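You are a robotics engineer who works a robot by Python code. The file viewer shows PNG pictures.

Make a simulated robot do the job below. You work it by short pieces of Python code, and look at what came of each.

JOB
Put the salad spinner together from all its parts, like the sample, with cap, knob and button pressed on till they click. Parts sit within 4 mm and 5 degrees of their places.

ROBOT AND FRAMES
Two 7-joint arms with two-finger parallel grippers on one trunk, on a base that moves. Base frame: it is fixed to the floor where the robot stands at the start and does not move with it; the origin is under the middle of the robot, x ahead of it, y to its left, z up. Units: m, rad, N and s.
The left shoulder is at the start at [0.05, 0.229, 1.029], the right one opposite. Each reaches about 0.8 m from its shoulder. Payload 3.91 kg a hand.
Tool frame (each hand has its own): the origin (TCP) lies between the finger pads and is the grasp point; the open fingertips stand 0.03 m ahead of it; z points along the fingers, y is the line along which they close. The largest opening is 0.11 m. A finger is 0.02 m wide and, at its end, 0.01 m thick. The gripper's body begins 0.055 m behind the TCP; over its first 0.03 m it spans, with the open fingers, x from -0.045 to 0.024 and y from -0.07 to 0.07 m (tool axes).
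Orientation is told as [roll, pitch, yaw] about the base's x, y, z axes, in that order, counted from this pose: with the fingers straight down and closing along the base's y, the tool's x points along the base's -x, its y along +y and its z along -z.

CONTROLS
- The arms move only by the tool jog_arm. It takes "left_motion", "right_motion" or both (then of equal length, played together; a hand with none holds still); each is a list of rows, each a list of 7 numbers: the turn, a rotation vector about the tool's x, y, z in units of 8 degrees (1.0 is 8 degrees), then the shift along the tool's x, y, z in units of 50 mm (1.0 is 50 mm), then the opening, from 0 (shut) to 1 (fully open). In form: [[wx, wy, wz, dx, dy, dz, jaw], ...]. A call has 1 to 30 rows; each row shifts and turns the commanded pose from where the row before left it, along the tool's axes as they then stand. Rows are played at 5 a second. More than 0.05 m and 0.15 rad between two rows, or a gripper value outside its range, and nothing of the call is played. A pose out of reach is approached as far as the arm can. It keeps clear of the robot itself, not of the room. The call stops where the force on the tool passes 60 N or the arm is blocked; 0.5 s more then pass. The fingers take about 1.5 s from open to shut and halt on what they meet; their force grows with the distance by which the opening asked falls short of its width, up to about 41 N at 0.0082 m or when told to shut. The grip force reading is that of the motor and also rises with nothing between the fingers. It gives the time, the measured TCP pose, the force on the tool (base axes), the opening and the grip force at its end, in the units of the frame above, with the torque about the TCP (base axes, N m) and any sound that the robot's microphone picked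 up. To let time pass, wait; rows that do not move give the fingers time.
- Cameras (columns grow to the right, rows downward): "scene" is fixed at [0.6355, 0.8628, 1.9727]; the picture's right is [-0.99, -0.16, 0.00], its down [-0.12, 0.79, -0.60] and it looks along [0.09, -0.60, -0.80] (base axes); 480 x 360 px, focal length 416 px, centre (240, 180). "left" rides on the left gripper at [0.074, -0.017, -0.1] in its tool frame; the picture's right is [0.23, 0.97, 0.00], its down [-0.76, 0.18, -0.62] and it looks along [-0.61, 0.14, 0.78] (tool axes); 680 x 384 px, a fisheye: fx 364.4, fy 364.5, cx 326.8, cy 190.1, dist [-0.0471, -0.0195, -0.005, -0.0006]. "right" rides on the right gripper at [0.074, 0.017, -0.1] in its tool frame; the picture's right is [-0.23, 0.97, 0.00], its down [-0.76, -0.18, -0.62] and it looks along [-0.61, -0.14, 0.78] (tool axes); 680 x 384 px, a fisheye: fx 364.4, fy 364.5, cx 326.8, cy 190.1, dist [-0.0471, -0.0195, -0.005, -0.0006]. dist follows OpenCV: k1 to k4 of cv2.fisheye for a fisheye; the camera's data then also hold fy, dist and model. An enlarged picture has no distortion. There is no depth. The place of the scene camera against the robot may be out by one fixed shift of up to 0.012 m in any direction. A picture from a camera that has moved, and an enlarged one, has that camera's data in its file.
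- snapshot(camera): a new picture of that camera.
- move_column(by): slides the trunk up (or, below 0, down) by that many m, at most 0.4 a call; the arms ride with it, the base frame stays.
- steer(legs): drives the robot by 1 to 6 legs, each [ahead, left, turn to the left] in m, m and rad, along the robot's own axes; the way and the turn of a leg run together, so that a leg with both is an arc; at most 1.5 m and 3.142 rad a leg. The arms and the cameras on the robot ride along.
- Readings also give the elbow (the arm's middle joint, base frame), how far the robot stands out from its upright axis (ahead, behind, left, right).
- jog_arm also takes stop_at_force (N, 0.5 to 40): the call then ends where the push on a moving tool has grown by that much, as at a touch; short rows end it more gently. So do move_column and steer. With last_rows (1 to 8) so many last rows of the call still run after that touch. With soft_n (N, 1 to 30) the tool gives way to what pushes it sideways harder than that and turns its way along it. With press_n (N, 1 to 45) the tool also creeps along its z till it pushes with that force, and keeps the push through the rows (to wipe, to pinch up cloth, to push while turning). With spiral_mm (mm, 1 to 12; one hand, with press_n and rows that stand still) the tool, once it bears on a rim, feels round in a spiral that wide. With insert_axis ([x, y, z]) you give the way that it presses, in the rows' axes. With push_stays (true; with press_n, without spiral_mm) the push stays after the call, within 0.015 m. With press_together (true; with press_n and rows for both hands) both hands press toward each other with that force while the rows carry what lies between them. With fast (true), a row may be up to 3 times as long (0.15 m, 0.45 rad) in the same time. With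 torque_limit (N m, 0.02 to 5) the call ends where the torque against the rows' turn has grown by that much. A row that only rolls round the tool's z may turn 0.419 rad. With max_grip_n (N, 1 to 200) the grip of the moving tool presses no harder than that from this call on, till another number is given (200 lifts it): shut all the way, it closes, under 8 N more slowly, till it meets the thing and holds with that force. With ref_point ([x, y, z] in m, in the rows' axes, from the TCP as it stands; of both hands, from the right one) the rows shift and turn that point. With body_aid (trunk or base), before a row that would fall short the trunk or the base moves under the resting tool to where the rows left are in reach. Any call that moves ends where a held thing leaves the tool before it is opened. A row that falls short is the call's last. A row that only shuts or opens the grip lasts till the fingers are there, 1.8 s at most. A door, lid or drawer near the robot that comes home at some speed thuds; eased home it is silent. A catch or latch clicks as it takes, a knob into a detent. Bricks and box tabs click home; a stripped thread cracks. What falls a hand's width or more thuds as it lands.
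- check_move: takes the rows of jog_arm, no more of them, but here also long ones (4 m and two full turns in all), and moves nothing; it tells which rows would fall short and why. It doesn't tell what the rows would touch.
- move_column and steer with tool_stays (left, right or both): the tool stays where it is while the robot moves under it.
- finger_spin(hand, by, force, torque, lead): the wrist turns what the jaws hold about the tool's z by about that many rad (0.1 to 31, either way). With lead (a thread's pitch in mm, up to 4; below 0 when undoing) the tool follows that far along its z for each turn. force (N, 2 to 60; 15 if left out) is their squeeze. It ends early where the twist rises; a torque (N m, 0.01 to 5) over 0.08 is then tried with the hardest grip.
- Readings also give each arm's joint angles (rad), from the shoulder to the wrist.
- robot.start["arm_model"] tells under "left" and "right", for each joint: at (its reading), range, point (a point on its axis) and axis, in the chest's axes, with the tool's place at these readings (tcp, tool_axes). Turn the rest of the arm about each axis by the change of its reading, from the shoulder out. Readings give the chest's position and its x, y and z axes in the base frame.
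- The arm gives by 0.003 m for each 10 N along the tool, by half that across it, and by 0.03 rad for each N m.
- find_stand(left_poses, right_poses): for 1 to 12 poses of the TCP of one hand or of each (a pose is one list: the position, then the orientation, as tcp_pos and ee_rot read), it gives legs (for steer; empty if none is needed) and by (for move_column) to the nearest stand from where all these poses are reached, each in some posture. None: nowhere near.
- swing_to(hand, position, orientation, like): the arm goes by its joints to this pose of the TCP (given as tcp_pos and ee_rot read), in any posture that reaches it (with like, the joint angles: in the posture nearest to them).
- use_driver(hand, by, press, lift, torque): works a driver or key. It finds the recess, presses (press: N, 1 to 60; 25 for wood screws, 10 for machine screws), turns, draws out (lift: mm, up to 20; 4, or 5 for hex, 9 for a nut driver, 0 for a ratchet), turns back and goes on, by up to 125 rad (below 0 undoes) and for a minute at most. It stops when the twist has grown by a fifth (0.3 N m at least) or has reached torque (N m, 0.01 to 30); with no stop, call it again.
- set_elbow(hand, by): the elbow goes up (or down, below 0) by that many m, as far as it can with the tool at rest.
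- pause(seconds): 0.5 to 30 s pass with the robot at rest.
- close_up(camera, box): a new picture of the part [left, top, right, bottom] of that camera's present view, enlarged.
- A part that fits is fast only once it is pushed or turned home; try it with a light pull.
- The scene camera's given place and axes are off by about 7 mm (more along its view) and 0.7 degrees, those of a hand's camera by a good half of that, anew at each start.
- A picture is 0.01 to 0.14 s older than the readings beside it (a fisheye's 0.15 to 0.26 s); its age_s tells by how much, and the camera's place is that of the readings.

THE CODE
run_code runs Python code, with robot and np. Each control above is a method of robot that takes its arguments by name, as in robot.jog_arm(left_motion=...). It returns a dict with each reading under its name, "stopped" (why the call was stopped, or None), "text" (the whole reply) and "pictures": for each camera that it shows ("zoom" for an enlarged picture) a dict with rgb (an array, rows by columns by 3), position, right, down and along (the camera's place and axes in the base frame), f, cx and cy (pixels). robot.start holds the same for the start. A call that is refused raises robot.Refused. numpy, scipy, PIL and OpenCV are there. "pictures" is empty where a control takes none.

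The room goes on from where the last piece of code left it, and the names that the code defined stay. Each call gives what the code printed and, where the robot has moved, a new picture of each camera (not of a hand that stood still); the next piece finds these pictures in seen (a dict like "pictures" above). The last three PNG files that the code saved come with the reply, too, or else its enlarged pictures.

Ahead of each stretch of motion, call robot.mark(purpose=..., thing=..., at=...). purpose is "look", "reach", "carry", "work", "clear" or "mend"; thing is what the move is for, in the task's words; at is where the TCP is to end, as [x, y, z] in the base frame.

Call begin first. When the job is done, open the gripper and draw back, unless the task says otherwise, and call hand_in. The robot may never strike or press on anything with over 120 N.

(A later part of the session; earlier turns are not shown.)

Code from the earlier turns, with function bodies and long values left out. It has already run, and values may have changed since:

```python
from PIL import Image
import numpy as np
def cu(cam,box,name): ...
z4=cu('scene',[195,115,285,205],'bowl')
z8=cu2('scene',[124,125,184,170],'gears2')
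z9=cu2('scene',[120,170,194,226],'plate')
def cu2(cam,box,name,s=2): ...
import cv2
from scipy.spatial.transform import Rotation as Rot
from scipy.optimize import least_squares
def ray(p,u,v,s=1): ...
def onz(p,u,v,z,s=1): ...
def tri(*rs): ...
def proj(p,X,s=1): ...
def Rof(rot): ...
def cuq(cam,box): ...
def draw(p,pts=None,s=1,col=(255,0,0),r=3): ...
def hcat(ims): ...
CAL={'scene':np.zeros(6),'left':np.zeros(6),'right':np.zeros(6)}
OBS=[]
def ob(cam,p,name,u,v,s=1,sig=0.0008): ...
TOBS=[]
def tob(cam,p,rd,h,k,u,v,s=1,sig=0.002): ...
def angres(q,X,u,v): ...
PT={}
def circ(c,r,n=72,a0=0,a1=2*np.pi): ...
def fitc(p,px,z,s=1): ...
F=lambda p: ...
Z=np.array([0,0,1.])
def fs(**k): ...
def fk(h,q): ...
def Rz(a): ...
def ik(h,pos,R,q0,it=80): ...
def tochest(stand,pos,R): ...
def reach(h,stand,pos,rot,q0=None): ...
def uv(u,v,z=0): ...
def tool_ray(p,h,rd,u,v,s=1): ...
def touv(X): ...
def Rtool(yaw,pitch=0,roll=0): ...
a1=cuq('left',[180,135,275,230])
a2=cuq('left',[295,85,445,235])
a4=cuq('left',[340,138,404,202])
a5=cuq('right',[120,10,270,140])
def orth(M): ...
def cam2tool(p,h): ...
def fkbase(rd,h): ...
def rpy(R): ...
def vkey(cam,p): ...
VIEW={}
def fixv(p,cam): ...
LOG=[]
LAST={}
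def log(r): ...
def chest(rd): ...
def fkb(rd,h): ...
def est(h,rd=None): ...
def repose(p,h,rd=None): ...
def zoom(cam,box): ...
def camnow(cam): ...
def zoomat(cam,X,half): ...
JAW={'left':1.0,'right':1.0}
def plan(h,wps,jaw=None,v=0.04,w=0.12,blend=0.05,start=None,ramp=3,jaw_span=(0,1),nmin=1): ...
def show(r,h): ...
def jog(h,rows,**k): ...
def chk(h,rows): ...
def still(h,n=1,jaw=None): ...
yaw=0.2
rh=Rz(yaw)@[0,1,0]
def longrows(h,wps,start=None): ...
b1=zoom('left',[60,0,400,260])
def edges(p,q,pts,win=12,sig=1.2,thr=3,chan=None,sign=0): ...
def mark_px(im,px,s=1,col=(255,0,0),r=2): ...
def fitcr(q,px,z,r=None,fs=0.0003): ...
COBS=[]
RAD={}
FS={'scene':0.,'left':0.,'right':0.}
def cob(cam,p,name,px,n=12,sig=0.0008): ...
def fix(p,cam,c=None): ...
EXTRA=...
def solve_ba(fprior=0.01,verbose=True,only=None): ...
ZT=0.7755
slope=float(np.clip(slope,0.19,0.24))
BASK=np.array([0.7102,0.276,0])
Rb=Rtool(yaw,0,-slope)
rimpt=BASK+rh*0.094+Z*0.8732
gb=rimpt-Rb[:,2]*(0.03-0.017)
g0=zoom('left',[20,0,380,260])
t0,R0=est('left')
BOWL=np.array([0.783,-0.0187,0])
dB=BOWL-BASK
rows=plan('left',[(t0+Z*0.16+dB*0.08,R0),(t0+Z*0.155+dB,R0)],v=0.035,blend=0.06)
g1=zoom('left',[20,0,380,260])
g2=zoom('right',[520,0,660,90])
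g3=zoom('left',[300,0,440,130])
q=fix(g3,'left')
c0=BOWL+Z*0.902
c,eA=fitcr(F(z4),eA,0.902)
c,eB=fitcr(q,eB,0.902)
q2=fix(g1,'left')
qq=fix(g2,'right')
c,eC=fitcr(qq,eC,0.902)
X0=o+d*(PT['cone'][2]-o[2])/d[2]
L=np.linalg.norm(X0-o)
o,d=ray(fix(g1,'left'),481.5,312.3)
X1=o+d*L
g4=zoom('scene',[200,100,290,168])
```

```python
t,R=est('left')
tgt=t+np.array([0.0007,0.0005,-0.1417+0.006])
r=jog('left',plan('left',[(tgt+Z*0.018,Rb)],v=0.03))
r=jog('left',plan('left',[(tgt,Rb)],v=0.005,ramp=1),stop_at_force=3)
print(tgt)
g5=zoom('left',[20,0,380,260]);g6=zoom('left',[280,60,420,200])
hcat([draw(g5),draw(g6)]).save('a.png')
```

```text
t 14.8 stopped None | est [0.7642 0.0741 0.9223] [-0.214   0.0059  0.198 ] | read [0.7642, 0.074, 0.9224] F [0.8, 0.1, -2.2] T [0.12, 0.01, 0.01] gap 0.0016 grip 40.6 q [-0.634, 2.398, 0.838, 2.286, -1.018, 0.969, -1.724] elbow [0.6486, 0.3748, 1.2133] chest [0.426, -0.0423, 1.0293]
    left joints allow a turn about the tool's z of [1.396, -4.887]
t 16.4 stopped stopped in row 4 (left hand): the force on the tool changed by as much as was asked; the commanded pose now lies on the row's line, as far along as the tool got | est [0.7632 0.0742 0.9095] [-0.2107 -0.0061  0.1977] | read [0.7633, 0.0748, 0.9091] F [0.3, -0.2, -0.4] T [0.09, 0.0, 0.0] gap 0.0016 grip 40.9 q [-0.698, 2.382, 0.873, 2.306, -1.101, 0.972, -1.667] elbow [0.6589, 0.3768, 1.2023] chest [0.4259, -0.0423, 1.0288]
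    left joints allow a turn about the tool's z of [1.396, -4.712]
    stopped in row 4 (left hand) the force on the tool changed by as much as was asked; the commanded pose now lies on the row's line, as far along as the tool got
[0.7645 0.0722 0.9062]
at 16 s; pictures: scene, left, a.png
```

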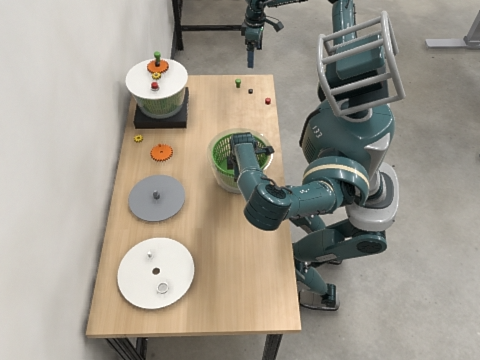

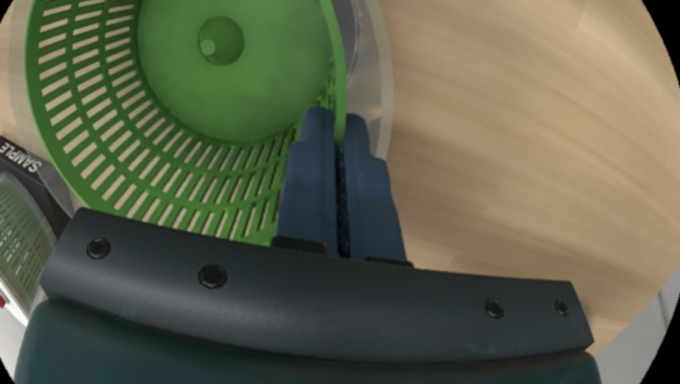

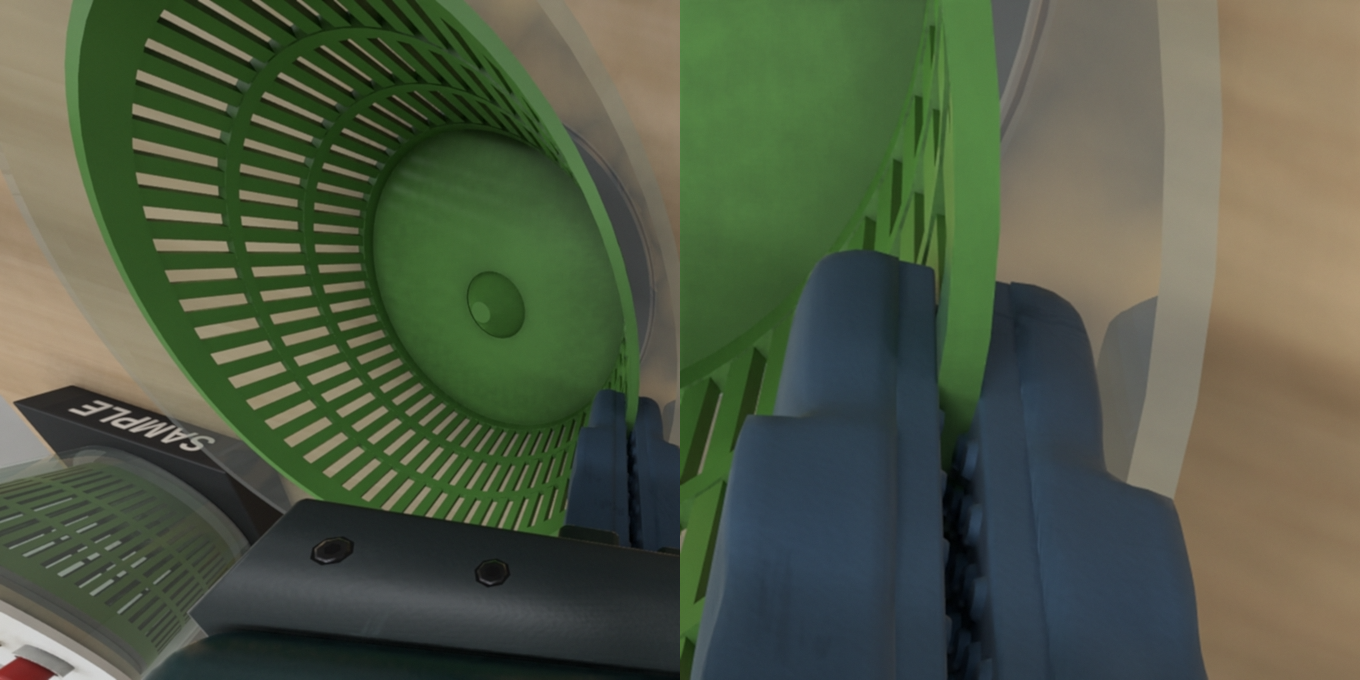

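```python
t,R=est('left')
robot.mark(purpose='clear',thing='basket',at=(t-R[:,2]*0.06).tolist())
rows=still('left',1,0.007)+still('left',2,0.007);JAW['left']=0.007/0.11
rows+=plan('left',[(t-R[:,2]*0.06,R)],v=0.015)
r=jog('left',rows)
g7=zoom('left',[20,0,380,260]);g8=zoom('right',[540,0,680,90])
hcat([draw(fix(g7,'left'),np.r_[circ(BOWL+Z*0.8856,0.0959),circ(BOWL+Z*0.902,0.1113)]),draw(fix(g8,'right'),circ(BOWL+Z*0.8856,0.0959))]).save('a.png')
```

```text
t 19.2 stopped None | est [0.7605 0.0864 0.9668] [-0.2105 -0.005   0.2089] | read [0.7607, 0.0864, 0.9663] F [0.1, 0.0, 1.1] T [0.0, 0.02, 0.02] gap 0.0071 grip 0.0 q [-0.576, 2.313, 0.941, 2.257, -0.939, 1.14, -1.745] elbow [0.6288, 0.395, 1.2098] chest [0.4259, -0.0423, 1.0289]
    left joints allow a turn about the tool's z of [1.396, -5.061]
at 19 s; pictures: scene, left, a.png
```

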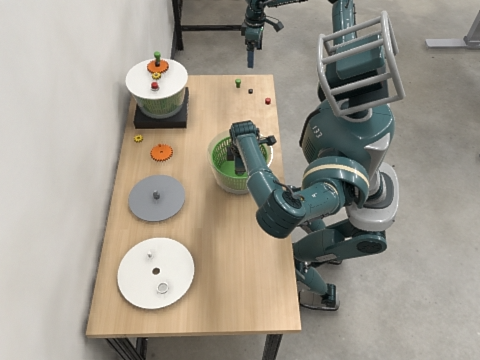

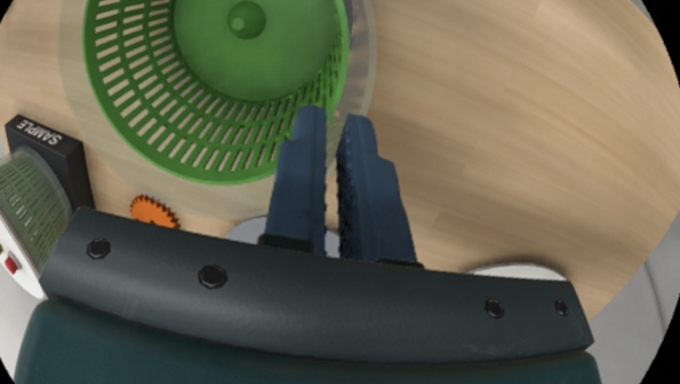

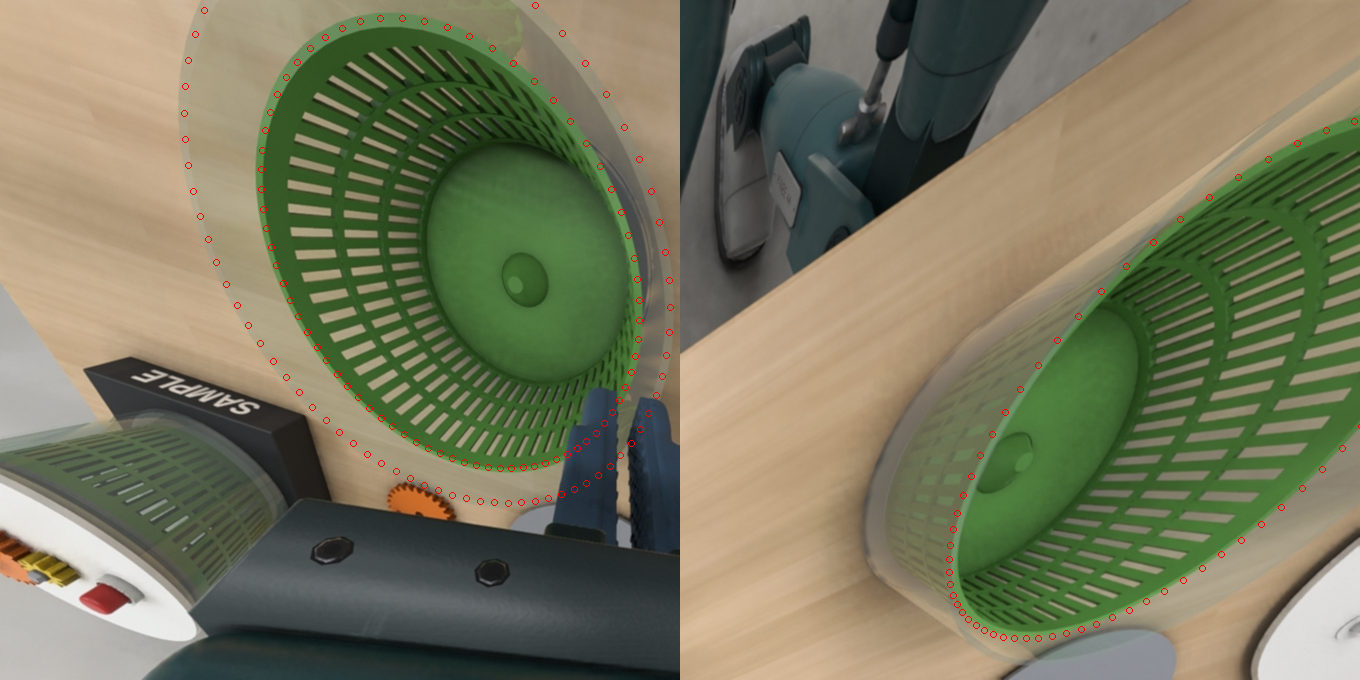

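```python
g7n=zoom('left',[20,0,380,260]);print(np.abs(g7n['rgb'].astype(int)-g7['rgb']).mean());g7=g7n
g9=zoom('scene',[200,120,284,183]);g10=zoom('right',[550,0,640,50])
GR=[-1,1,0]
def findc(cam,p,c,r,wins=(9,3),n=120,**k):
    q=fix(p,cam);c=np.array(c,float)
    for w_ in wins:
        e=edges(p,q,circ(c,r,n),w_,**k);x,e=fitcr(q,e,c[2]);c=np.r_[x[:2],c[2]];r=x[2]
    print(cam,'circle',c,round(r,4),len(e));return e,c,r
ea,_,_=findc('left',g7,BOWL+Z*0.8856,0.0965,chan=GR,sign=-1)
eb,_,_=findc('right',g8,BOWL+Z*0.8856,0.0959,chan=GR,sign=-1)
ec,_,_=findc('scene',g9,BOWL+Z*0.8856,0.0959,wins=(5,3),chan=GR,sign=-1)
ed,_,_=findc('left',g7,BOWL+Z*0.902,0.1125,wins=(5,3),chan=[1,0,-0.5],sign=1,thr=0.7)
hcat([mark_px(mark_px(draw(g7),ea),ed),mark_px(draw(g8),eb),mark_px(draw(g9),ec)]).save('a.png');draw(g10).save('b.png')
for r_ in LOG:
    p,R,C=fkb(r_,'left');print(np.array(r_['left_tcp_pos'])-p,Rot.from_matrix(Rof(r_['left_ee_rot'])@R.T).as_rotvec())
```

```text
7.70641291810842
left circle [ 0.7842 -0.0191  0.8856] 0.0981 110
right circle [ 0.7821 -0.0187  0.8856] 0.0951 83
scene circle [ 0.7825 -0.0168  0.8856] 0.0961 78
left circle [ 0.7846 -0.019   0.902 ] 0.1137 71
[-0.0004  0.0001 -0.0004] [-0.0007 -0.002   0.0004]
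[-0.0011 -0.0007 -0.0005] [ 0.0002 -0.0001 -0.0014]
[-0.0003 -0.0005  0.0012] [ 0.0014 -0.0006 -0.0021]
[ 0.0001 -0.0006  0.    ] [ 0.0021  0.0032 -0.0023]
[-0.0007 -0.0009  0.0002] [-0.002   0.0006 -0.0002]
[-0.0005 -0.0014  0.0006] [-0.0016  0.001  -0.0001]
[-0.0001  0.0004 -0.0006] [ 0.0006 -0.0011  0.0035]
[-0.0001 -0.0006 -0.001 ] [-0.0005  0.0023  0.0012]
at 19 s; pictures: a.png, b.png
```

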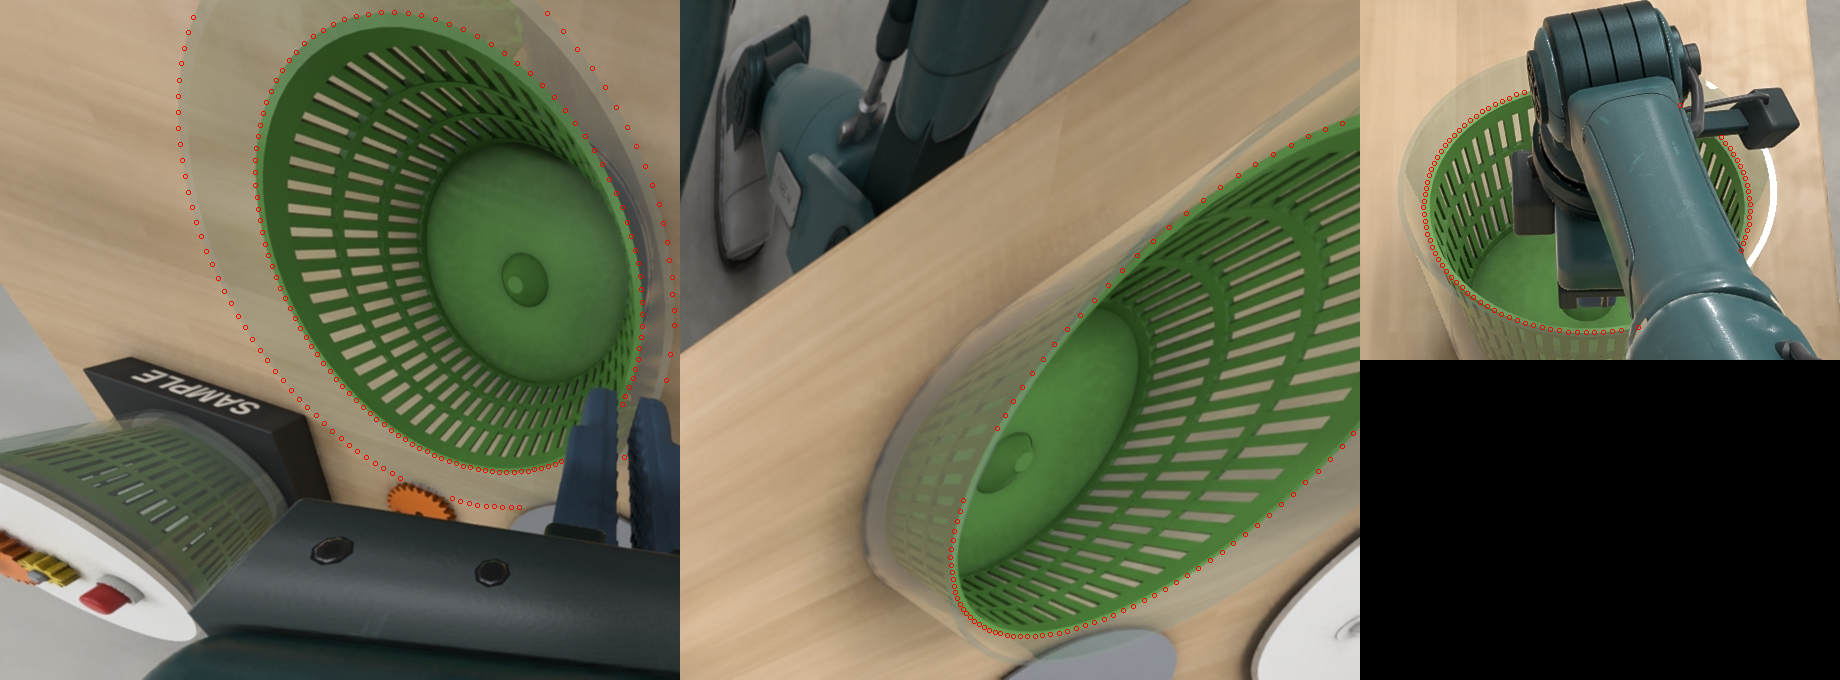

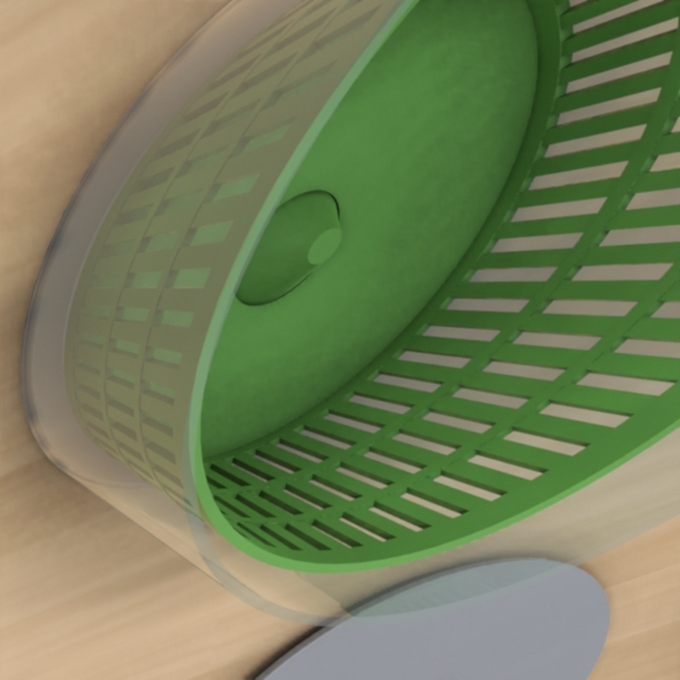

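```python
r=log(robot.pause(seconds=0.5));show(r,'left')
g7n=zoom('left',[20,0,380,260]);print(g7n['age_s'])
ea,_,_=findc('left',g7n,BOWL+Z*0.8856,0.0965,chan=GR,sign=-1)
ed,_,_=findc('left',g7n,BOWL+Z*0.902,0.1125,wins=(5,3),chan=[1,0,-0.5],sign=1,thr=0.7)
```

```text
t 19.7 stopped None | est [0.7606 0.0862 0.9663] [-0.2095 -0.0038  0.2086] | read [0.7609, 0.086, 0.9663] F [0.5, 0.7, 0.4] T [0.0, -0.06, 0.0] gap 0.0071 grip 0.0 q [-0.578, 2.314, 0.941, 2.257, -0.939, 1.14, -1.745] elbow [0.629, 0.3955, 1.2081] chest [0.4259, -0.0423, 1.0289]
    left_mean force [-0.22, 0.13, 0.02]
    right_mean force [-0.28, -0.15, 0.41]
0.216
left circle [ 0.7833 -0.0186  0.8856] 0.0973 111
left circle [ 0.7836 -0.0184  0.902 ] 0.1126 73
at 20 s; pictures: scene, 088_zoom.png
```

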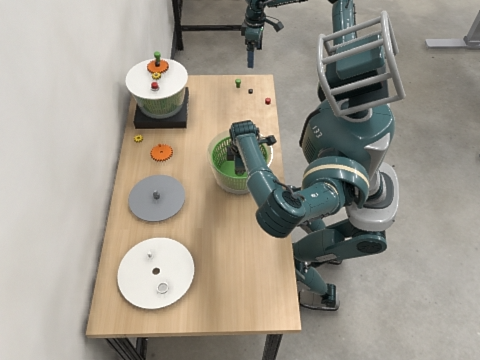

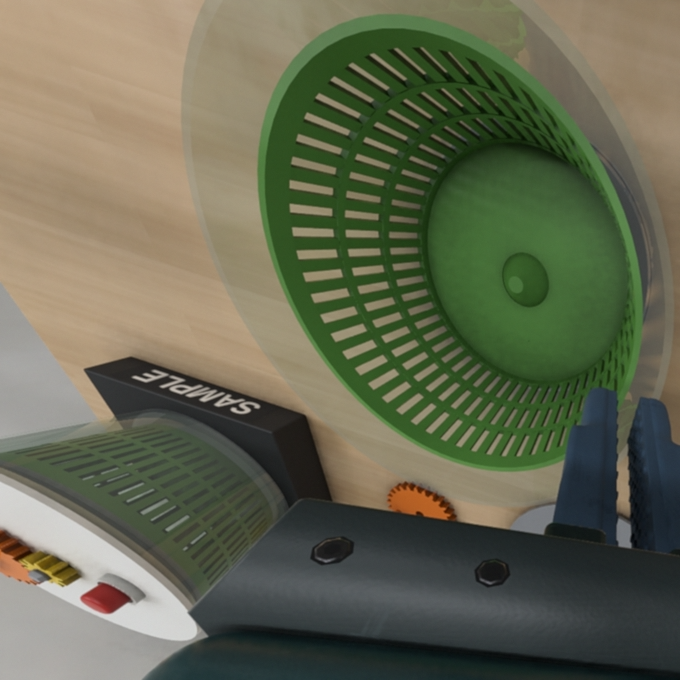

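```python
import inspect
def est(h,rd=None):
    rd=LAST if rd is None else rd
    Q=[];Y=[];seen_=set()
    for r in LOG:
        key=tuple(r[h+'_tcp_pos'])
        if key in seen_: continue
        seen_.add(key)
        p,R,C=fkb(r,h);Q.append(r[h+'_joint angles'])
        Y.append(np.r_[C.T@(np.array(r[h+'_tcp_pos'])-p),C.T@Rot.from_matrix(Rof(r[h+'_ee_rot'])@R.T).as_rotvec()])
    Q=np.array(Q);Y=np.array(Y);q=np.array(rd[h+'_joint angles'])
    k=lambda A,B:0.5+0.5*np.exp(-((A[:,None]-B[None])**2).sum(2)/(2*1.5**2))
    y=(k(q[None],Q)@np.linalg.solve(k(Q,Q)+0.6*np.eye(len(Q)),Y))[0]
    p,R,C=fkb(rd,h);p=p+C@y[:3];R=Rot.from_rotvec(C@y[3:]).as_matrix()@R
    p=0.7*p+0.3*np.array(rd[h+'_tcp_pos']);R=Rot.from_rotvec(0.3*Rot.from_matrix(Rof(rd[h+'_ee_rot'])@R.T).as_rotvec()).as_matrix()@R
    return p,R
a5n=zoom('right',[120,10,270,140])
print('shift right view',cv2.phaseCorrelate(cv2.cvtColor(a5['rgb'],cv2.COLOR_RGB2GRAY).astype(float)[:600],cv2.cvtColor(a5n['rgb'],cv2.COLOR_RGB2GRAY).astype(float)[:600]))
g7=g7n
LOOSE={vkey('left',b1):6}
RTIE=[('baskrim','seatrim')]
PT['seatrim']=BOWL+Z*0.887;RAD['seatrim']=0.096;PT['bowlrim']=BOWL+Z*0.903;RAD['bowlrim']=0.1113
cob('left',g7,'seatrim',ea);cob('right',g8,'seatrim',eb);cob('scene',g9,'seatrim',ec)
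cob('left',g7,'bowlrim',ed);cob('scene',z4,'bowlrim',np.array([(107,151),(372,151),(240,51),(240,254)],float))
ob('right',g10,'cone2',324,246);ob('left',g7,'cone2',516,284.5,sig=0.0015)
def solve_ba(fprior=0.003,verbose=True,only=None):
    names=sorted({o[2] for o in OBS}|{o[2] for o in COBS});views=list(dict.fromkeys(vkey(o[0],o[1]) for o in OBS+COBS if o[0]!='scene'));rn=sorted({o[2] for o in COBS});cams=['scene','left','right']
    x0=[CAL['scene'],CAL['left'],CAL['right'],np.zeros(4),[FS[c] for c in cams]]
    for n in names:
        if n in PT: x0.append(PT[n])
        else:
            o=[o for o in OBS if o[2]==n][0]; x0.append(onz(fix(o[1],o[0]),o[3],o[4],0.85))
    x0=np.concatenate(x0+[np.zeros(6*len(views)),[RAD[n] for n in rn]]);nv=25+3*len(names);nr=nv+6*len(views)
    MM=lambda p:orth(np.stack([p['right'],p['down'],p['along']],1))
    def pack(L):
        return (np.array([cams.index(l[0]) for l in L]),np.array([views.index(vkey(l[0],l[1])) if l[0]!='scene' and vkey(l[0],l[1]) in views else -1 for l in L]),np.array([MM(l[1]) for l in L]),np.array([l[1]['position'] for l in L]),
                np.array([[(l[2]-l[1]['cx'])/l[1]['f'],(l[3]-l[1]['cy'])/l[1]['f']] for l in L]),np.array([l[4] for l in L]))
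    O=pack([(c,p,u,v,s) for c,p,n,u,v,s in OBS]);On=np.array([names.index(o[2]) for o in OBS])
    CL=[(c,p,u,v,s,n) for c,p,n,px,s in COBS for u,v in px];Cc=pack(CL);Cn=np.array([names.index(o[5]) for o in CL]);Cr=np.array([rn.index(o[5]) for o in CL])
    T=list(pack([(c,p,u,v,s if c=='scene' else 0.002) for c,p,R,t,k,gap,u,v,s in TOBS]));T[1]=T[1]*0-1
    TT=[(cam2tool(p,c) if c!='scene' else (t,R))+(k,gap) for c,p,R,t,k,gap,u,v,s in TOBS]
    lo=np.array([LOOSE.get(k,1) for k in views])[:,None]
    def rays(x,K):
        ci,vi,M,o,xy,sig=K;c=x[:18].reshape(3,6)[ci]+np.vstack([x[nv:nr].reshape(-1,6),np.zeros(6)])[vi]
        d=np.c_[xy/(1+x[22:25][ci])[:,None],np.ones(len(xy))];d/=np.linalg.norm(d,axis=1)[:,None]
        return o+np.einsum('nij,nj->ni',M,c[:,3:]),np.einsum('nij,nj->ni',M,Rot.from_rotvec(c[:,:3]).apply(d)),sig
    def e(X,o,d,sig): w=X-o;return ((w/np.linalg.norm(w,axis=1)[:,None]-d)/sig[:,None]).ravel()
    def res(x):
        PP=x[25:nv].reshape(-1,3);P=dict(zip(names,PP));g=x[18:22]
        r=[x[:25]/np.r_[[.012]*3,.009,.009,.014,[.007]*3,.003,.003,.006,[.007]*3,.003,.003,.006,.0005,.0007,.0007,.003,[fprior]*3],e(PP[On],*rays(x,O))]
        r.append(e(np.array([t+R@np.array([k[0]*(0.01+g[0]),k[1]*(gap/2+g[1]+k[2]*(0.007+g[3])),0.03+g[2]]) for t,R,k,gap in TT]),*rays(x,T)))
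        o,d,sig=rays(x,Cc);c=PP[Cn];L=(c[:,2]-o[:,2])/d[:,2];X=o+d*L[:,None]-c;rr=np.linalg.norm(X,axis=1);nh=X/rr[:,None];m=np.cross(np.cross(Z,nh),d);m/=np.linalg.norm(m,axis=1)[:,None]
        r.append((rr-x[nr:][Cr])*np.abs((m*nh).sum(1))/L/sig)
        r.append((x[nv:nr].reshape(-1,6)/np.r_[[0.0012]*3,[0.0005]*3]/lo).ravel());q=[]
        for a in 'ABC': q+=list((P[a]-P[a+'b'])[:2]/0.0005)
        q+=[(P['A'][2]-P[b][2])/.0003 for b in 'BC']+[(P['Ab'][2]-P[b+'b'][2])/.0003 for b in 'BC']+[(P['B']-P['A'])@(P['C']-P['A'])/0.0005]
        q+=[(x[nr+rn.index(a)]-x[nr+rn.index(b)])/0.0001 for a,b in RTIE]
        for f_ in EXTRA: q+=f_(P)
        return np.concatenate(r+[q])
    s=least_squares(res,x0,x_scale=0.01,loss='soft_l1',f_scale=2,max_nfev=25);x=s.x
    sd=np.sqrt(np.diag(np.linalg.pinv(s.jac.T@s.jac)))
    for i,c in enumerate(cams): CAL[c]=x[6*i:6*i+6].copy();FS[c]=x[22+i]
    PT.update(zip(names,x[25:nv].reshape(-1,3)));VIEW.update(zip(views,x[nv:nr].reshape(-1,6)));RAD.update(zip(rn,x[nr:]))
    print('cost',s.cost,'g',x[18:22],'f',x[22:25],sd[22:25])
    for i,c in enumerate(cams): print(c,CAL[c],sd[6*i:6*i+6])
    if verbose:
        for i,k in enumerate(names):
            if only is None or k in only: print(k,PT[k],sd[25+3*i:28+3*i],round(RAD[k],4) if k in RAD else '')
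        for k in views[-3:] if only else views: print(k[0],np.array(k[1:]),VIEW[k])
    print('big',[(o[0],o[2],round(float(np.linalg.norm(s.fun[25+3*i:28+3*i])),1)) for i,o in enumerate(OBS) if np.linalg.norm(s.fun[25+3*i:28+3*i])>1.5])
    return s
s=solve_ba()
# hex orientation of the shaft, from the earlier left picture and the scene
def crop(p,box,s,gain=1):
    im=Image.fromarray(p['rgb']).crop(box);im=im.resize((im.width*s,im.height*s),Image.BICUBIC)
    if gain!=1:
        a=np.array(im).astype(float);im=Image.fromarray(np.clip((a-np.median(a))*gain+140,0,255).astype(np.uint8))
    return im
hcat([crop(a4,(260,270,430,450),4,3),crop(z9,(195,115,285,205),8,2)]).save('a.png')
```

```text
shift right view ((-0.5673254921540547, -1.837314715452976), 1.0244210694632527)
cost 23.52560417745763 g [-0.0003  0.0009 -0.0001  0.002 ] f [0.     0.0011 0.0006] [0.0028 0.0019 0.0026]
scene [-0.0073  0.0002 -0.0093 -0.0068  0.0148  0.0035] [0.0019 0.0022 0.0014 0.0031 0.0026 0.0041]
left [-0.0021 -0.0022 -0.0002 -0.0027  0.0008  0.0051] [0.0016 0.0015 0.0014 0.0003 0.0005 0.001 ]
right [ 0.0014  0.0035 -0.004  -0.0032  0.0027 -0.0005] [0.0022 0.0019 0.0013 0.0004 0.0006 0.001 ]
A [0.5232 0.4917 0.7778] [0.0009 0.0011 0.0014] 
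Ab [0.5232 0.4917 0.7474] [0.001  0.0011 0.0014] 
B [1.1125 0.6044 0.7778] [0.0018 0.0013 0.0015] 
Bb [1.1125 0.6045 0.7474] [0.0018 0.0014 0.0015] 
C [ 0.7296 -0.5873  0.7778] [0.001  0.0013 0.0015] 
Cb [ 0.7296 -0.5873  0.7474] [0.0011 0.0013 0.0014] 
L1 [0.6063 0.0498 0.7539] [0.0013 0.0007 0.0022] 
L2 [0.6063 0.0501 0.7747] [0.0012 0.0006 0.0021] 
axle [1.0012 0.3498 0.8125] [0.0012 0.0011 0.0018] 
baskrim [0.71   0.2767 0.8759] [0.0007 0.0007 0.0011] 0.0959
bowlrim [ 0.7821 -0.0158  0.9047] [0.0007 0.0007 0.0014] 0.1101
button [ 0.7296 -0.4053  0.7966] [0.0017 0.0029 0.0028] 
cap [ 0.8078 -0.4542  0.7924] [0.001  0.0011 0.0021] 
cone [0.7101 0.2766 0.7991] [0.0008 0.0007 0.0013] 
cone2 [ 0.7823 -0.0168  0.8102] [0.0007 0.0006 0.0013] 
crank [ 1.0967 -0.0912  0.8026] [0.0016 0.0013 0.0019] 
disc [ 0.7828 -0.0177  0.7904] [0.0007 0.0007 0.0013] 
gear [ 1.0836 -0.066   0.7892] [0.0014 0.0011 0.0017] 
knob [ 0.8654 -0.4812  0.8137] [0.0012 0.0013 0.0022] 
lidhole [0.9693 0.3943 0.7917] [0.0012 0.0013 0.0018] 
pin [ 0.783  -0.0176  0.8052] [0.0007 0.0007 0.0013] 
pinion [ 1.1889 -0.1183  0.7889] [0.0019 0.0014 0.002 ] 
ring [0.9341 0.4431 0.7987] [0.0012 0.0013 0.0018] 
seatrim [ 0.7826 -0.0167  0.8872] [0.0005 0.0004 0.0011] 0.0959
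shaft [1.0431 0.1308 0.8229] [0.0016 0.0014 0.0025] 
washer [1.0012 0.3498 0.7926] [0.0012 0.0011 0.0018] 
left [0.3309 0.0786 1.2154] [-0.0004  0.0003 -0.0003 -0.0001  0.0001  0.0002]
right [ 0.3044 -0.2792  1.1639] [ 0.0001  0.0004 -0.0004  0.0001 -0.0001  0.    ]
left [0.7603 0.0195 1.2156] [ 0.0002  0.0001  0.0002  0.     -0.0001  0.    ]
right [ 0.7151 -0.3365  1.1638] [ 0.0001 -0.0004 -0.0003 -0.0002  0.     -0.0002]
left [0.6168 0.3739 1.0287] [ 0.0046 -0.0012 -0.0021  0.0004  0.0028 -0.0034]
right [ 0.715  -0.3364  1.1637] [-0.0004 -0.      0.0006 -0.      0.0003 -0.    ]
left [0.6865 0.0757 1.0678] [ 0.0001 -0.0001  0.      0.0002 -0.0003 -0.    ]
big [('left', 'pin', 1.7)]
at 20 s; pictures: a.png
```

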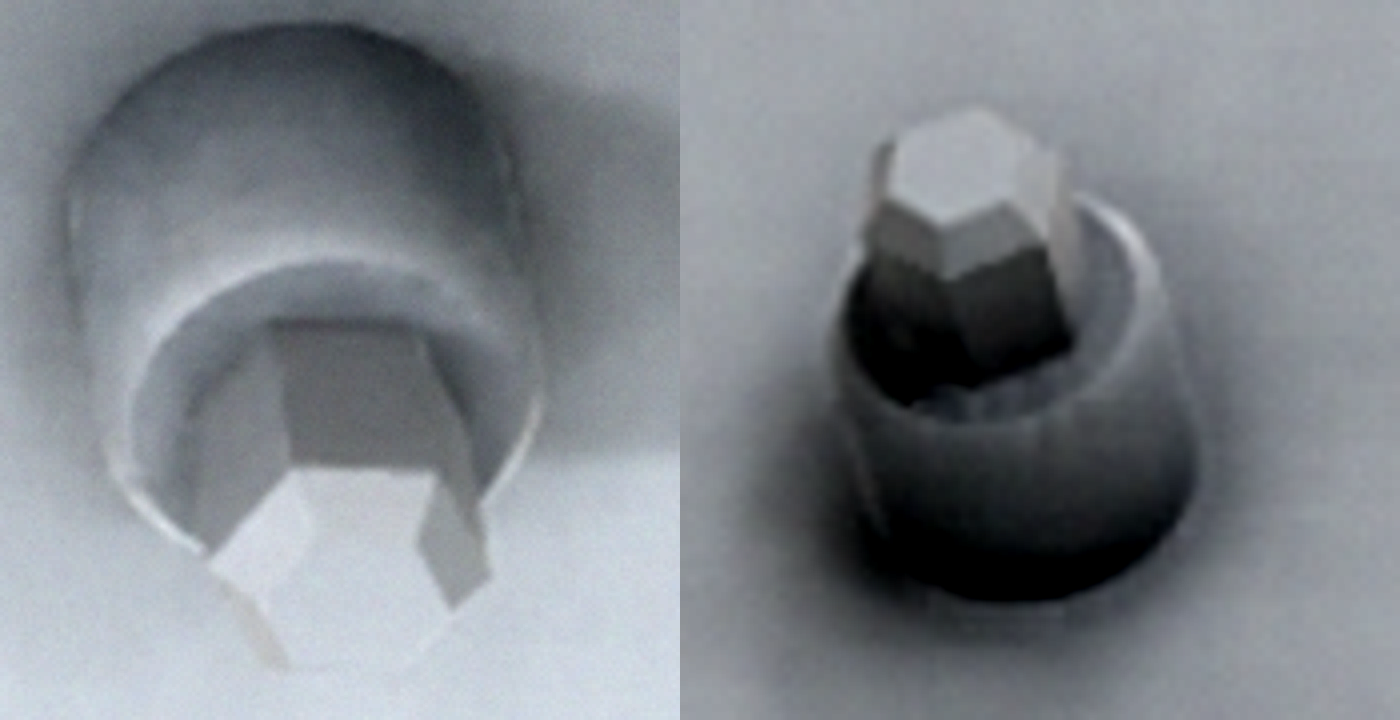

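```python
ZT=0.778
hl=np.array([(312,528),(418,536),(455,608),(395,675),(288,668),(255,597)])/4+[260,270]
hs=(np.array([(888,197),(940,226),(1008,199),(1033,143),(980,108),(905,130)])-[680,0])/8+[195,115]
OBS[:]=[o for o in OBS if o[2]!='shaft'];ob('left',a4,'shaft',*hl.mean(0));ob('scene',z9,'shaft',*hs.mean(0))
X,e=tri(ray(fixv(a4,'left'),*hl.mean(0)),ray(F(z9),*hs.mean(0)));print(X,e)
def phase(P,n,c=None):
    P=np.array(P);c=P.mean(0) if c is None else c;d=P-c;a=np.arctan2(d[:,1],d[:,0])
    return round(float(np.degrees(np.angle(np.exp(1j*n*a).sum())/n)),1),round(float(np.hypot(d[:,0],d[:,1]).mean()),4),c
print(phase([onz(fixv(a4,'left'),u,v,X[2]) for u,v in hl],6),phase([onz(F(z9),u,v,X[2]) for u,v in hs],6))
def zon(q,u,v,xy,s=1):
    o,d=ray(q,u,v,s);L=((np.array(xy[:2])-o[:2])@d[:2])/(d[:2]@d[:2]);return o[2]+L*d[2]
q=fixv(a4,'left')
zs=zon(q,260+350/4,270+571/4,X);print('chamfer foot',zs,np.linalg.norm(onz(q,260+492/4,270+577/4,zs)-onz(q,260+208/4,270+565/4,zs))/2)
zb=zon(q,260+332/4,270+425/4,X);print('boss top',zb,np.linalg.norm(onz(q,260+545/4,270+385/4,zb)-onz(q,260+105/4,270+440/4,zb))/2)
for z in(0.786,0.788,0.79):
    findc('left',a2,[X[0],X[1],z],0.096,chan=[1,0,-1],sign=1);findc('scene',z9,[X[0],X[1],z],0.096,chan=[1,0,-1],sign=1)
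# pinion
q=fixv(a1,'left');zp=0.789
print('pinion hex',phase([onz(q,u,v,zp) for u,v in[(166,547),(193,560),(196,581),(172,590),(144,577),(142,555)]],6),'teeth',phase([onz(q,u,v,zp) for u,v in[(161,516),(207,530),(235,558),(239,591),(218,614),(177,619),(133,605),(102,577),(98,545),(120,521)]],10))
print('pinion hex',phase([onz(F(z8),u,v,zp,2) for u,v in[(226,187),(255,191),(259,212),(234,229),(205,226),(201,204)]],6),'teeth',phase([onz(F(z8),u,v,zp,2) for u,v in[(226,155),(270,158),(299,180),(304,212),(278,244),(234,262),(191,258),(162,237),(158,204),(181,171)]],10))
```

```text
[1.0431 0.1316 0.8243] [np.float64(0.00012966093012052018), np.float64(0.00012966093012112045)]
(-23.5, 0.0049, array([1.0432, 0.1315, 0.8243])) (-27.1, 0.0047, array([1.0429, 0.1316, 0.8243]))
chamfer foot 0.8219737808853362 0.006865512499739141
boss top 0.8101896141866207 0.010764141877731814
left circle [1.0461 0.1326 0.786 ] 0.0967 109
scene circle [1.0445 0.1295 0.786 ] 0.0962 108
left circle [1.0448 0.1321 0.788 ] 0.0963 112
scene circle [1.0438 0.1308 0.788 ] 0.096 109
left circle [1.0435 0.1315 0.79  ] 0.0958 110
scene circle [1.0431 0.132  0.79  ] 0.0959 107
pinion hex (3.1, 0.0072, array([ 1.189 , -0.1183,  0.789 ])) teeth (2.8, 0.0175, array([ 1.1889, -0.1182,  0.789 ]))
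pinion hex (-2.7, 0.0072, array([ 1.1887, -0.1185,  0.789 ])) teeth (4.2, 0.0175, array([ 1.1886, -0.1186,  0.789 ]))
at 20 s; pictures: none, as the robot has not moved
```

```python
PLATE=np.array([1.0433,0.1316,0])
Rp=Rtool(0.2)
gp=PLATE+Z*(0.790+0.004+0.03)
wp=[(PLATE+Z*0.94-np.array([0.03,0,0]),Rp),(gp+Z*0.045,Rp)]
chk('left',plan('left',wp+[(gp,Rp)],jaw=0.05))
c,C=chest(LAST);stand=[c[0],c[1],np.arctan2(C[1,0],C[0,0]),c[2]];print(stand)
print(reach('left',stand,gp,Rp,LAST['left_joint angles']),reach('left',stand,gp,Rp))
```

```text
12 rows: left hand would fall short: row 7, 8, 9, 10, 11 (row 7: joint 1, 2 at its end (1 is at the shoulder); short by 0.004 m and 0.0 rad; another posture of the arm reaches the last pose; with body_aid the robot looks for a place from which the rows are in reach)
[np.float64(0.4258625), np.float64(-0.0423), np.float64(-0.051121934954471086), np.float64(1.0291375)]
(array([-1.1519,  2.5656,  0.8811,  1.0657, -1.0138,  1.2258, -2.4008]), np.float64(0.1338), np.float64(0.0), array([0.7455, 0.3268, 1.1266])) (array([ 1.6308,  0.4259, -1.7615,  0.9689, -1.4314,  1.4655, -2.3603]), np.float64(0.0), np.float64(0.54), array([0.7829, 0.2791, 1.0427]))
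at 20 s; pictures: scene
```

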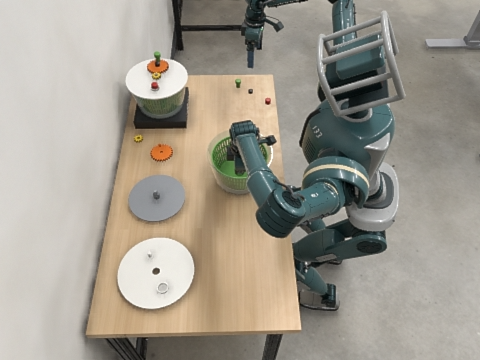

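```python
def simswing(h,q1,n=11):
    q0=np.array(LAST[h+'_joint angles']);c,C=chest(LAST)
    for f in np.linspace(0,1,n):
        p,R,pts,_=fk(h,q0+(q1-q0)*f);print(round(f,2),C@p+c,rpy(orth(C@R)),'elbow',C@pts[3]+c)
q1=reach('left',stand,PLATE+Z*0.93,Rp)[0];print(q1)
simswing('left',q1)
```

```text
[ 1.8512  0.3895 -1.8485  0.9094 -1.2643  1.5999 -2.4025]
0.0 [0.7606 0.0869 0.9667] [-0.2086 -0.0047  0.2072] elbow [0.6295 0.3942 1.2083]
0.1 [0.8182 0.173  1.0004] [-0.3226 -0.0541  0.4875] elbow [0.5723 0.4376 1.187 ]
0.2 [0.8461 0.2601 1.0102] [-0.455  -0.009   0.7063] elbow [0.5313 0.4697 1.1426]
0.3 [0.8606 0.3245 0.9882] [-0.5642  0.1053  0.8317] elbow [0.5148 0.4883 1.0847]
0.4 [0.8777 0.3496 0.9433] [-0.6378  0.2431  0.8534] elbow [0.526  0.4921 1.0258]
0.5 [0.9038 0.3322 0.8944] [-0.6773  0.3589  0.7821] elbow [0.5624 0.4811 0.9787]
0.6 [0.9347 0.2828 0.8577] [-0.6764  0.4196  0.6475] elbow [0.6161 0.4564 0.9537]
0.7 [0.9634 0.2208 0.8405] [-0.6149  0.4103  0.4933] elbow [0.6757 0.4201 0.9563]
0.8 [0.9884 0.1672 0.8436] [-0.4763  0.333   0.3592] elbow [0.7288 0.3748 0.9866]
0.9 [1.0143 0.1365 0.87  ] [-0.2644  0.1949  0.2626] elbow [0.7648 0.3236 1.0392]
1.0 [1.0433 0.1316 0.93  ] [ 0.  -0.   0.2] elbow [0.7764 0.2691 1.1052]
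at 20 s; pictures: none, as the robot has not moved
```

```python
def swinginfo(h,q0,q1):
    c,C=chest(LAST);P=np.array([C@fk(h,q0+(q1-q0)*f)[0]+c for f in np.linspace(0,1,21)])
    d=(P[-1]-P[0]);t=np.clip((P-P[0])@d/(d@d+1e-12),0,1)
    return 'dip',round(min(P[0,2],P[-1,2])-P[:,2].min(),3),'off',round(np.linalg.norm(P-P[0]-t[:,None]*d,axis=1).max(),3),'minz',round(P[:,2].min(),3),'len',round(np.linalg.norm(np.diff(P,axis=0),axis=1).sum(),2)
for a in([0.7606,0.0862,0.9663],[0.82,0.13,0.99],[0.86,0.18,0.99],[0.9,0.15,0.99]):
    q0,e,m,_=reach('left',stand,a,Rtool(0.2,0,-0.1),LAST['left_joint angles'])
    for b in([1.0433,0.1316,0.93],[1.02,0.1316,0.97],[1.0,0.14,1.0]):
        q1=reach('left',stand,b,Rp)[0];print(a,b,e,swinginfo('left',q0,q1))
```

```text
[0.7606, 0.0862, 0.9663] [1.0433, 0.1316, 0.93] 0.0 ('dip', np.float64(0.095), 'off', np.float64(0.261), 'minz', np.float64(0.835), 'len', np.float64(0.74))
[0.7606, 0.0862, 0.9663] [1.02, 0.1316, 0.97] 0.0 ('dip', np.float64(0.092), 'off', np.float64(0.245), 'minz', np.float64(0.874), 'len', np.float64(0.69))
[0.7606, 0.0862, 0.9663] [1.0, 0.14, 1.0] 0.0 ('dip', np.float64(0.064), 'off', np.float64(0.231), 'minz', np.float64(0.902), 'len', np.float64(0.65))
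[0.82, 0.13, 0.99] [1.0433, 0.1316, 0.93] 0.0 ('dip', np.float64(0.106), 'off', np.float64(0.276), 'minz', np.float64(0.824), 'len', np.float64(0.75))
[0.82, 0.13, 0.99] [1.02, 0.1316, 0.97] 0.0 ('dip', np.float64(0.107), 'off', np.float64(0.26), 'minz', np.float64(0.863), 'len', np.float64(0.7))
[0.82, 0.13, 0.99] [1.0, 0.14, 1.0] 0.0 ('dip', np.float64(0.1), 'off', np.float64(0.248), 'minz', np.float64(0.89), 'len', np.float64(0.66))
[0.86, 0.18, 0.99] [1.0433, 0.1316, 0.93] 0.0 ('dip', np.float64(0.121), 'off', np.float64(0.263), 'minz', np.float64(0.809), 'len', np.float64(0.76))
[0.86, 0.18, 0.99] [1.02, 0.1316, 0.97] 0.0 ('dip', np.float64(0.124), 'off', np.float64(0.242), 'minz', np.float64(0.846), 'len', np.float64(0.71))
[0.86, 0.18, 0.99] [1.0, 0.14, 1.0] 0.0 ('dip', np.float64(0.116), 'off', np.float64(0.229), 'minz', np.float64(0.874), 'len', np.float64(0.67))
[0.9, 0.15, 0.99] [1.0433, 0.1316, 0.93] 0.0 ('dip', np.float64(0.133), 'off', np.float64(0.338), 'minz', np.float64(0.797), 'len', np.float64(0.9))
[0.9, 0.15, 0.99] [1.02, 0.1316, 0.97] 0.0 ('dip', np.float64(0.135), 'off', np.float64(0.319), 'minz', np.float64(0.835), 'len', np.float64(0.85))
[0.9, 0.15, 0.99] [1.0, 0.14, 1.0] 0.0 ('dip', np.float64(0.127), 'off', np.float64(0.307), 'minz', np.float64(0.863), 'len', np.float64(0.81))
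at 20 s; pictures: none, as the robot has not moved
```

```python
robot.mark(purpose='reach',thing='drive plate',at=gp.tolist())
for via in([0.80,0.36,0.97],[0.82,0.32,0.96],[0.78,0.40,0.95]):
    chk('left',plan('left',[(via,Rtool(0.3,0,-0.2))]+wp+[(gp,Rp)],jaw=0.05))
a=[0.82,0.23,1.01];Ra=Rtool(0.3,0,-0.2)
q0=reach('left',stand,a,Ra,LAST['left_joint angles'])[0];b=[1.0,0.15,0.99];q1=reach('left',stand,b,Rp)[0];print(swinginfo('left',q0,q1))
r=jog('left',plan('left',[(a,Ra)],jaw=0.05))
try:
    r=log(robot.swing_to(hand='left',position=b,orientation=[0,0,0.2],like=[float(x) for x in q1]));show(r,'left')
except robot.Refused as e: print('refused',e)
```

```text
19 rows: left hand would fall short: row 15, 16, 17, 18 (row 15: joint 1, 2 at its end (1 is at the shoulder); short by 0.021 m and 0.017 rad; another posture of the arm reaches the last pose; with body_aid the robot looks for a place from which the rows are in reach)
17 rows: left hand would fall short: row 13, 14, 15, 16 (row 13: joint 1, 2 at its end (1 is at the shoulder); short by 0.02 m and 0.017 rad; another posture of the arm reaches the last pose; with body_aid the robot looks for a place from which the rows are in reach)
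21 rows: left hand would fall short: row 17, 18, 19, 20 (row 17: joint 1, 2 at its end (1 is at the shoulder); short by 0.021 m and 0.017 rad; another posture of the arm reaches the last pose; with body_aid the robot looks for a place from which the rows are in reach)
('dip', np.float64(0.098), 'off', np.float64(0.146), 'minz', np.float64(0.892), 'len', np.float64(0.5))
t 21.5 stopped None | est [0.8211 0.2291 1.0118] [-0.2043  0.0006  0.2919] | read [0.8213, 0.2292, 1.0115] F [-0.4, 0.4, 0.0] T [0.02, 0.0, -0.02] gap 0.0505 grip 0.0 q [-0.456, 2.016, 0.808, 1.958, -0.979, 1.51, -2.11] elbow [0.5792, 0.4531, 1.1553] chest [0.4258, -0.0423, 1.0289]
    left joints allow a turn about the tool's z of [0.873, -5.585]
t 26.6 stopped None | est [1.0003 0.1497 0.99  ] [0.0018 0.0023 0.1989] | read [1.0005, 0.1493, 0.9909] F [-0.6, -0.1, 0.1] T [0.02, -0.02, -0.03] gap 0.0505 grip 0.0 q [2.012, 0.522, -1.873, 1.133, -1.197, 1.672, -2.32] elbow [0.7465, 0.3097, 1.145] chest [0.4257, -0.0418, 1.03]
at 27 s; pictures: scene, left
```

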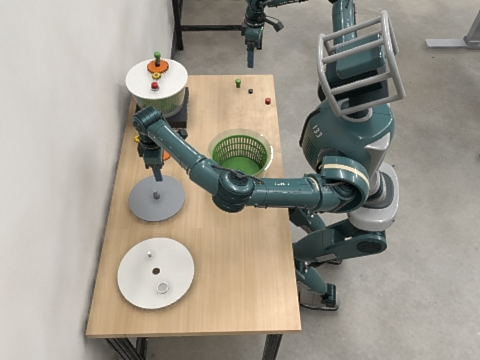

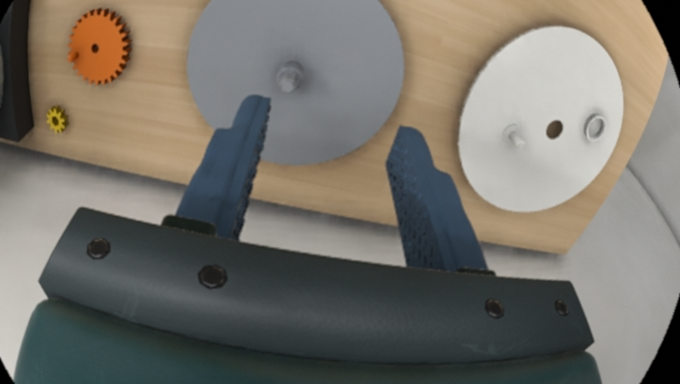

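```python
r=log(robot.pause(seconds=0.5))
h1=zoomat('left',PT['shaft']-Z*0.015,32);h2=zoom('left',[180,0,410,170]);h3=zoom('left',[495,85,615,175]);h4=zoomat('left',PT['gear'],42);h5=zoomat('left',PT['pinion'],25);h6=zoom('left',[450,20,630,215]);h7=zoom('scene',[200,120,284,183])
hcat([draw(fix(h1,'left'),[PT['shaft']]),draw(fix(h3,'left'),[PT[k] for k in('axle','washer','lidhole','ring')])]).save('a.png')
hcat([draw(fix(h4,'left'),[PT['gear'],PT['crank']]),draw(fix(h5,'left'),[PT['pinion']])]).save('b.png')
ep,_,_=findc('left',h2,PLATE+Z*0.79,0.096,chan=[1,0,-1],sign=1)
es,_,_=findc('scene',h7,PT['seatrim'],0.0959,wins=(5,3),chan=GR,sign=-1)
```

```text
left circle [1.0438 0.1311 0.79  ] 0.0961 95
scene circle [ 0.7824 -0.0161  0.8872] 0.096 85
at 27 s; pictures: scene, a.png, b.png
```

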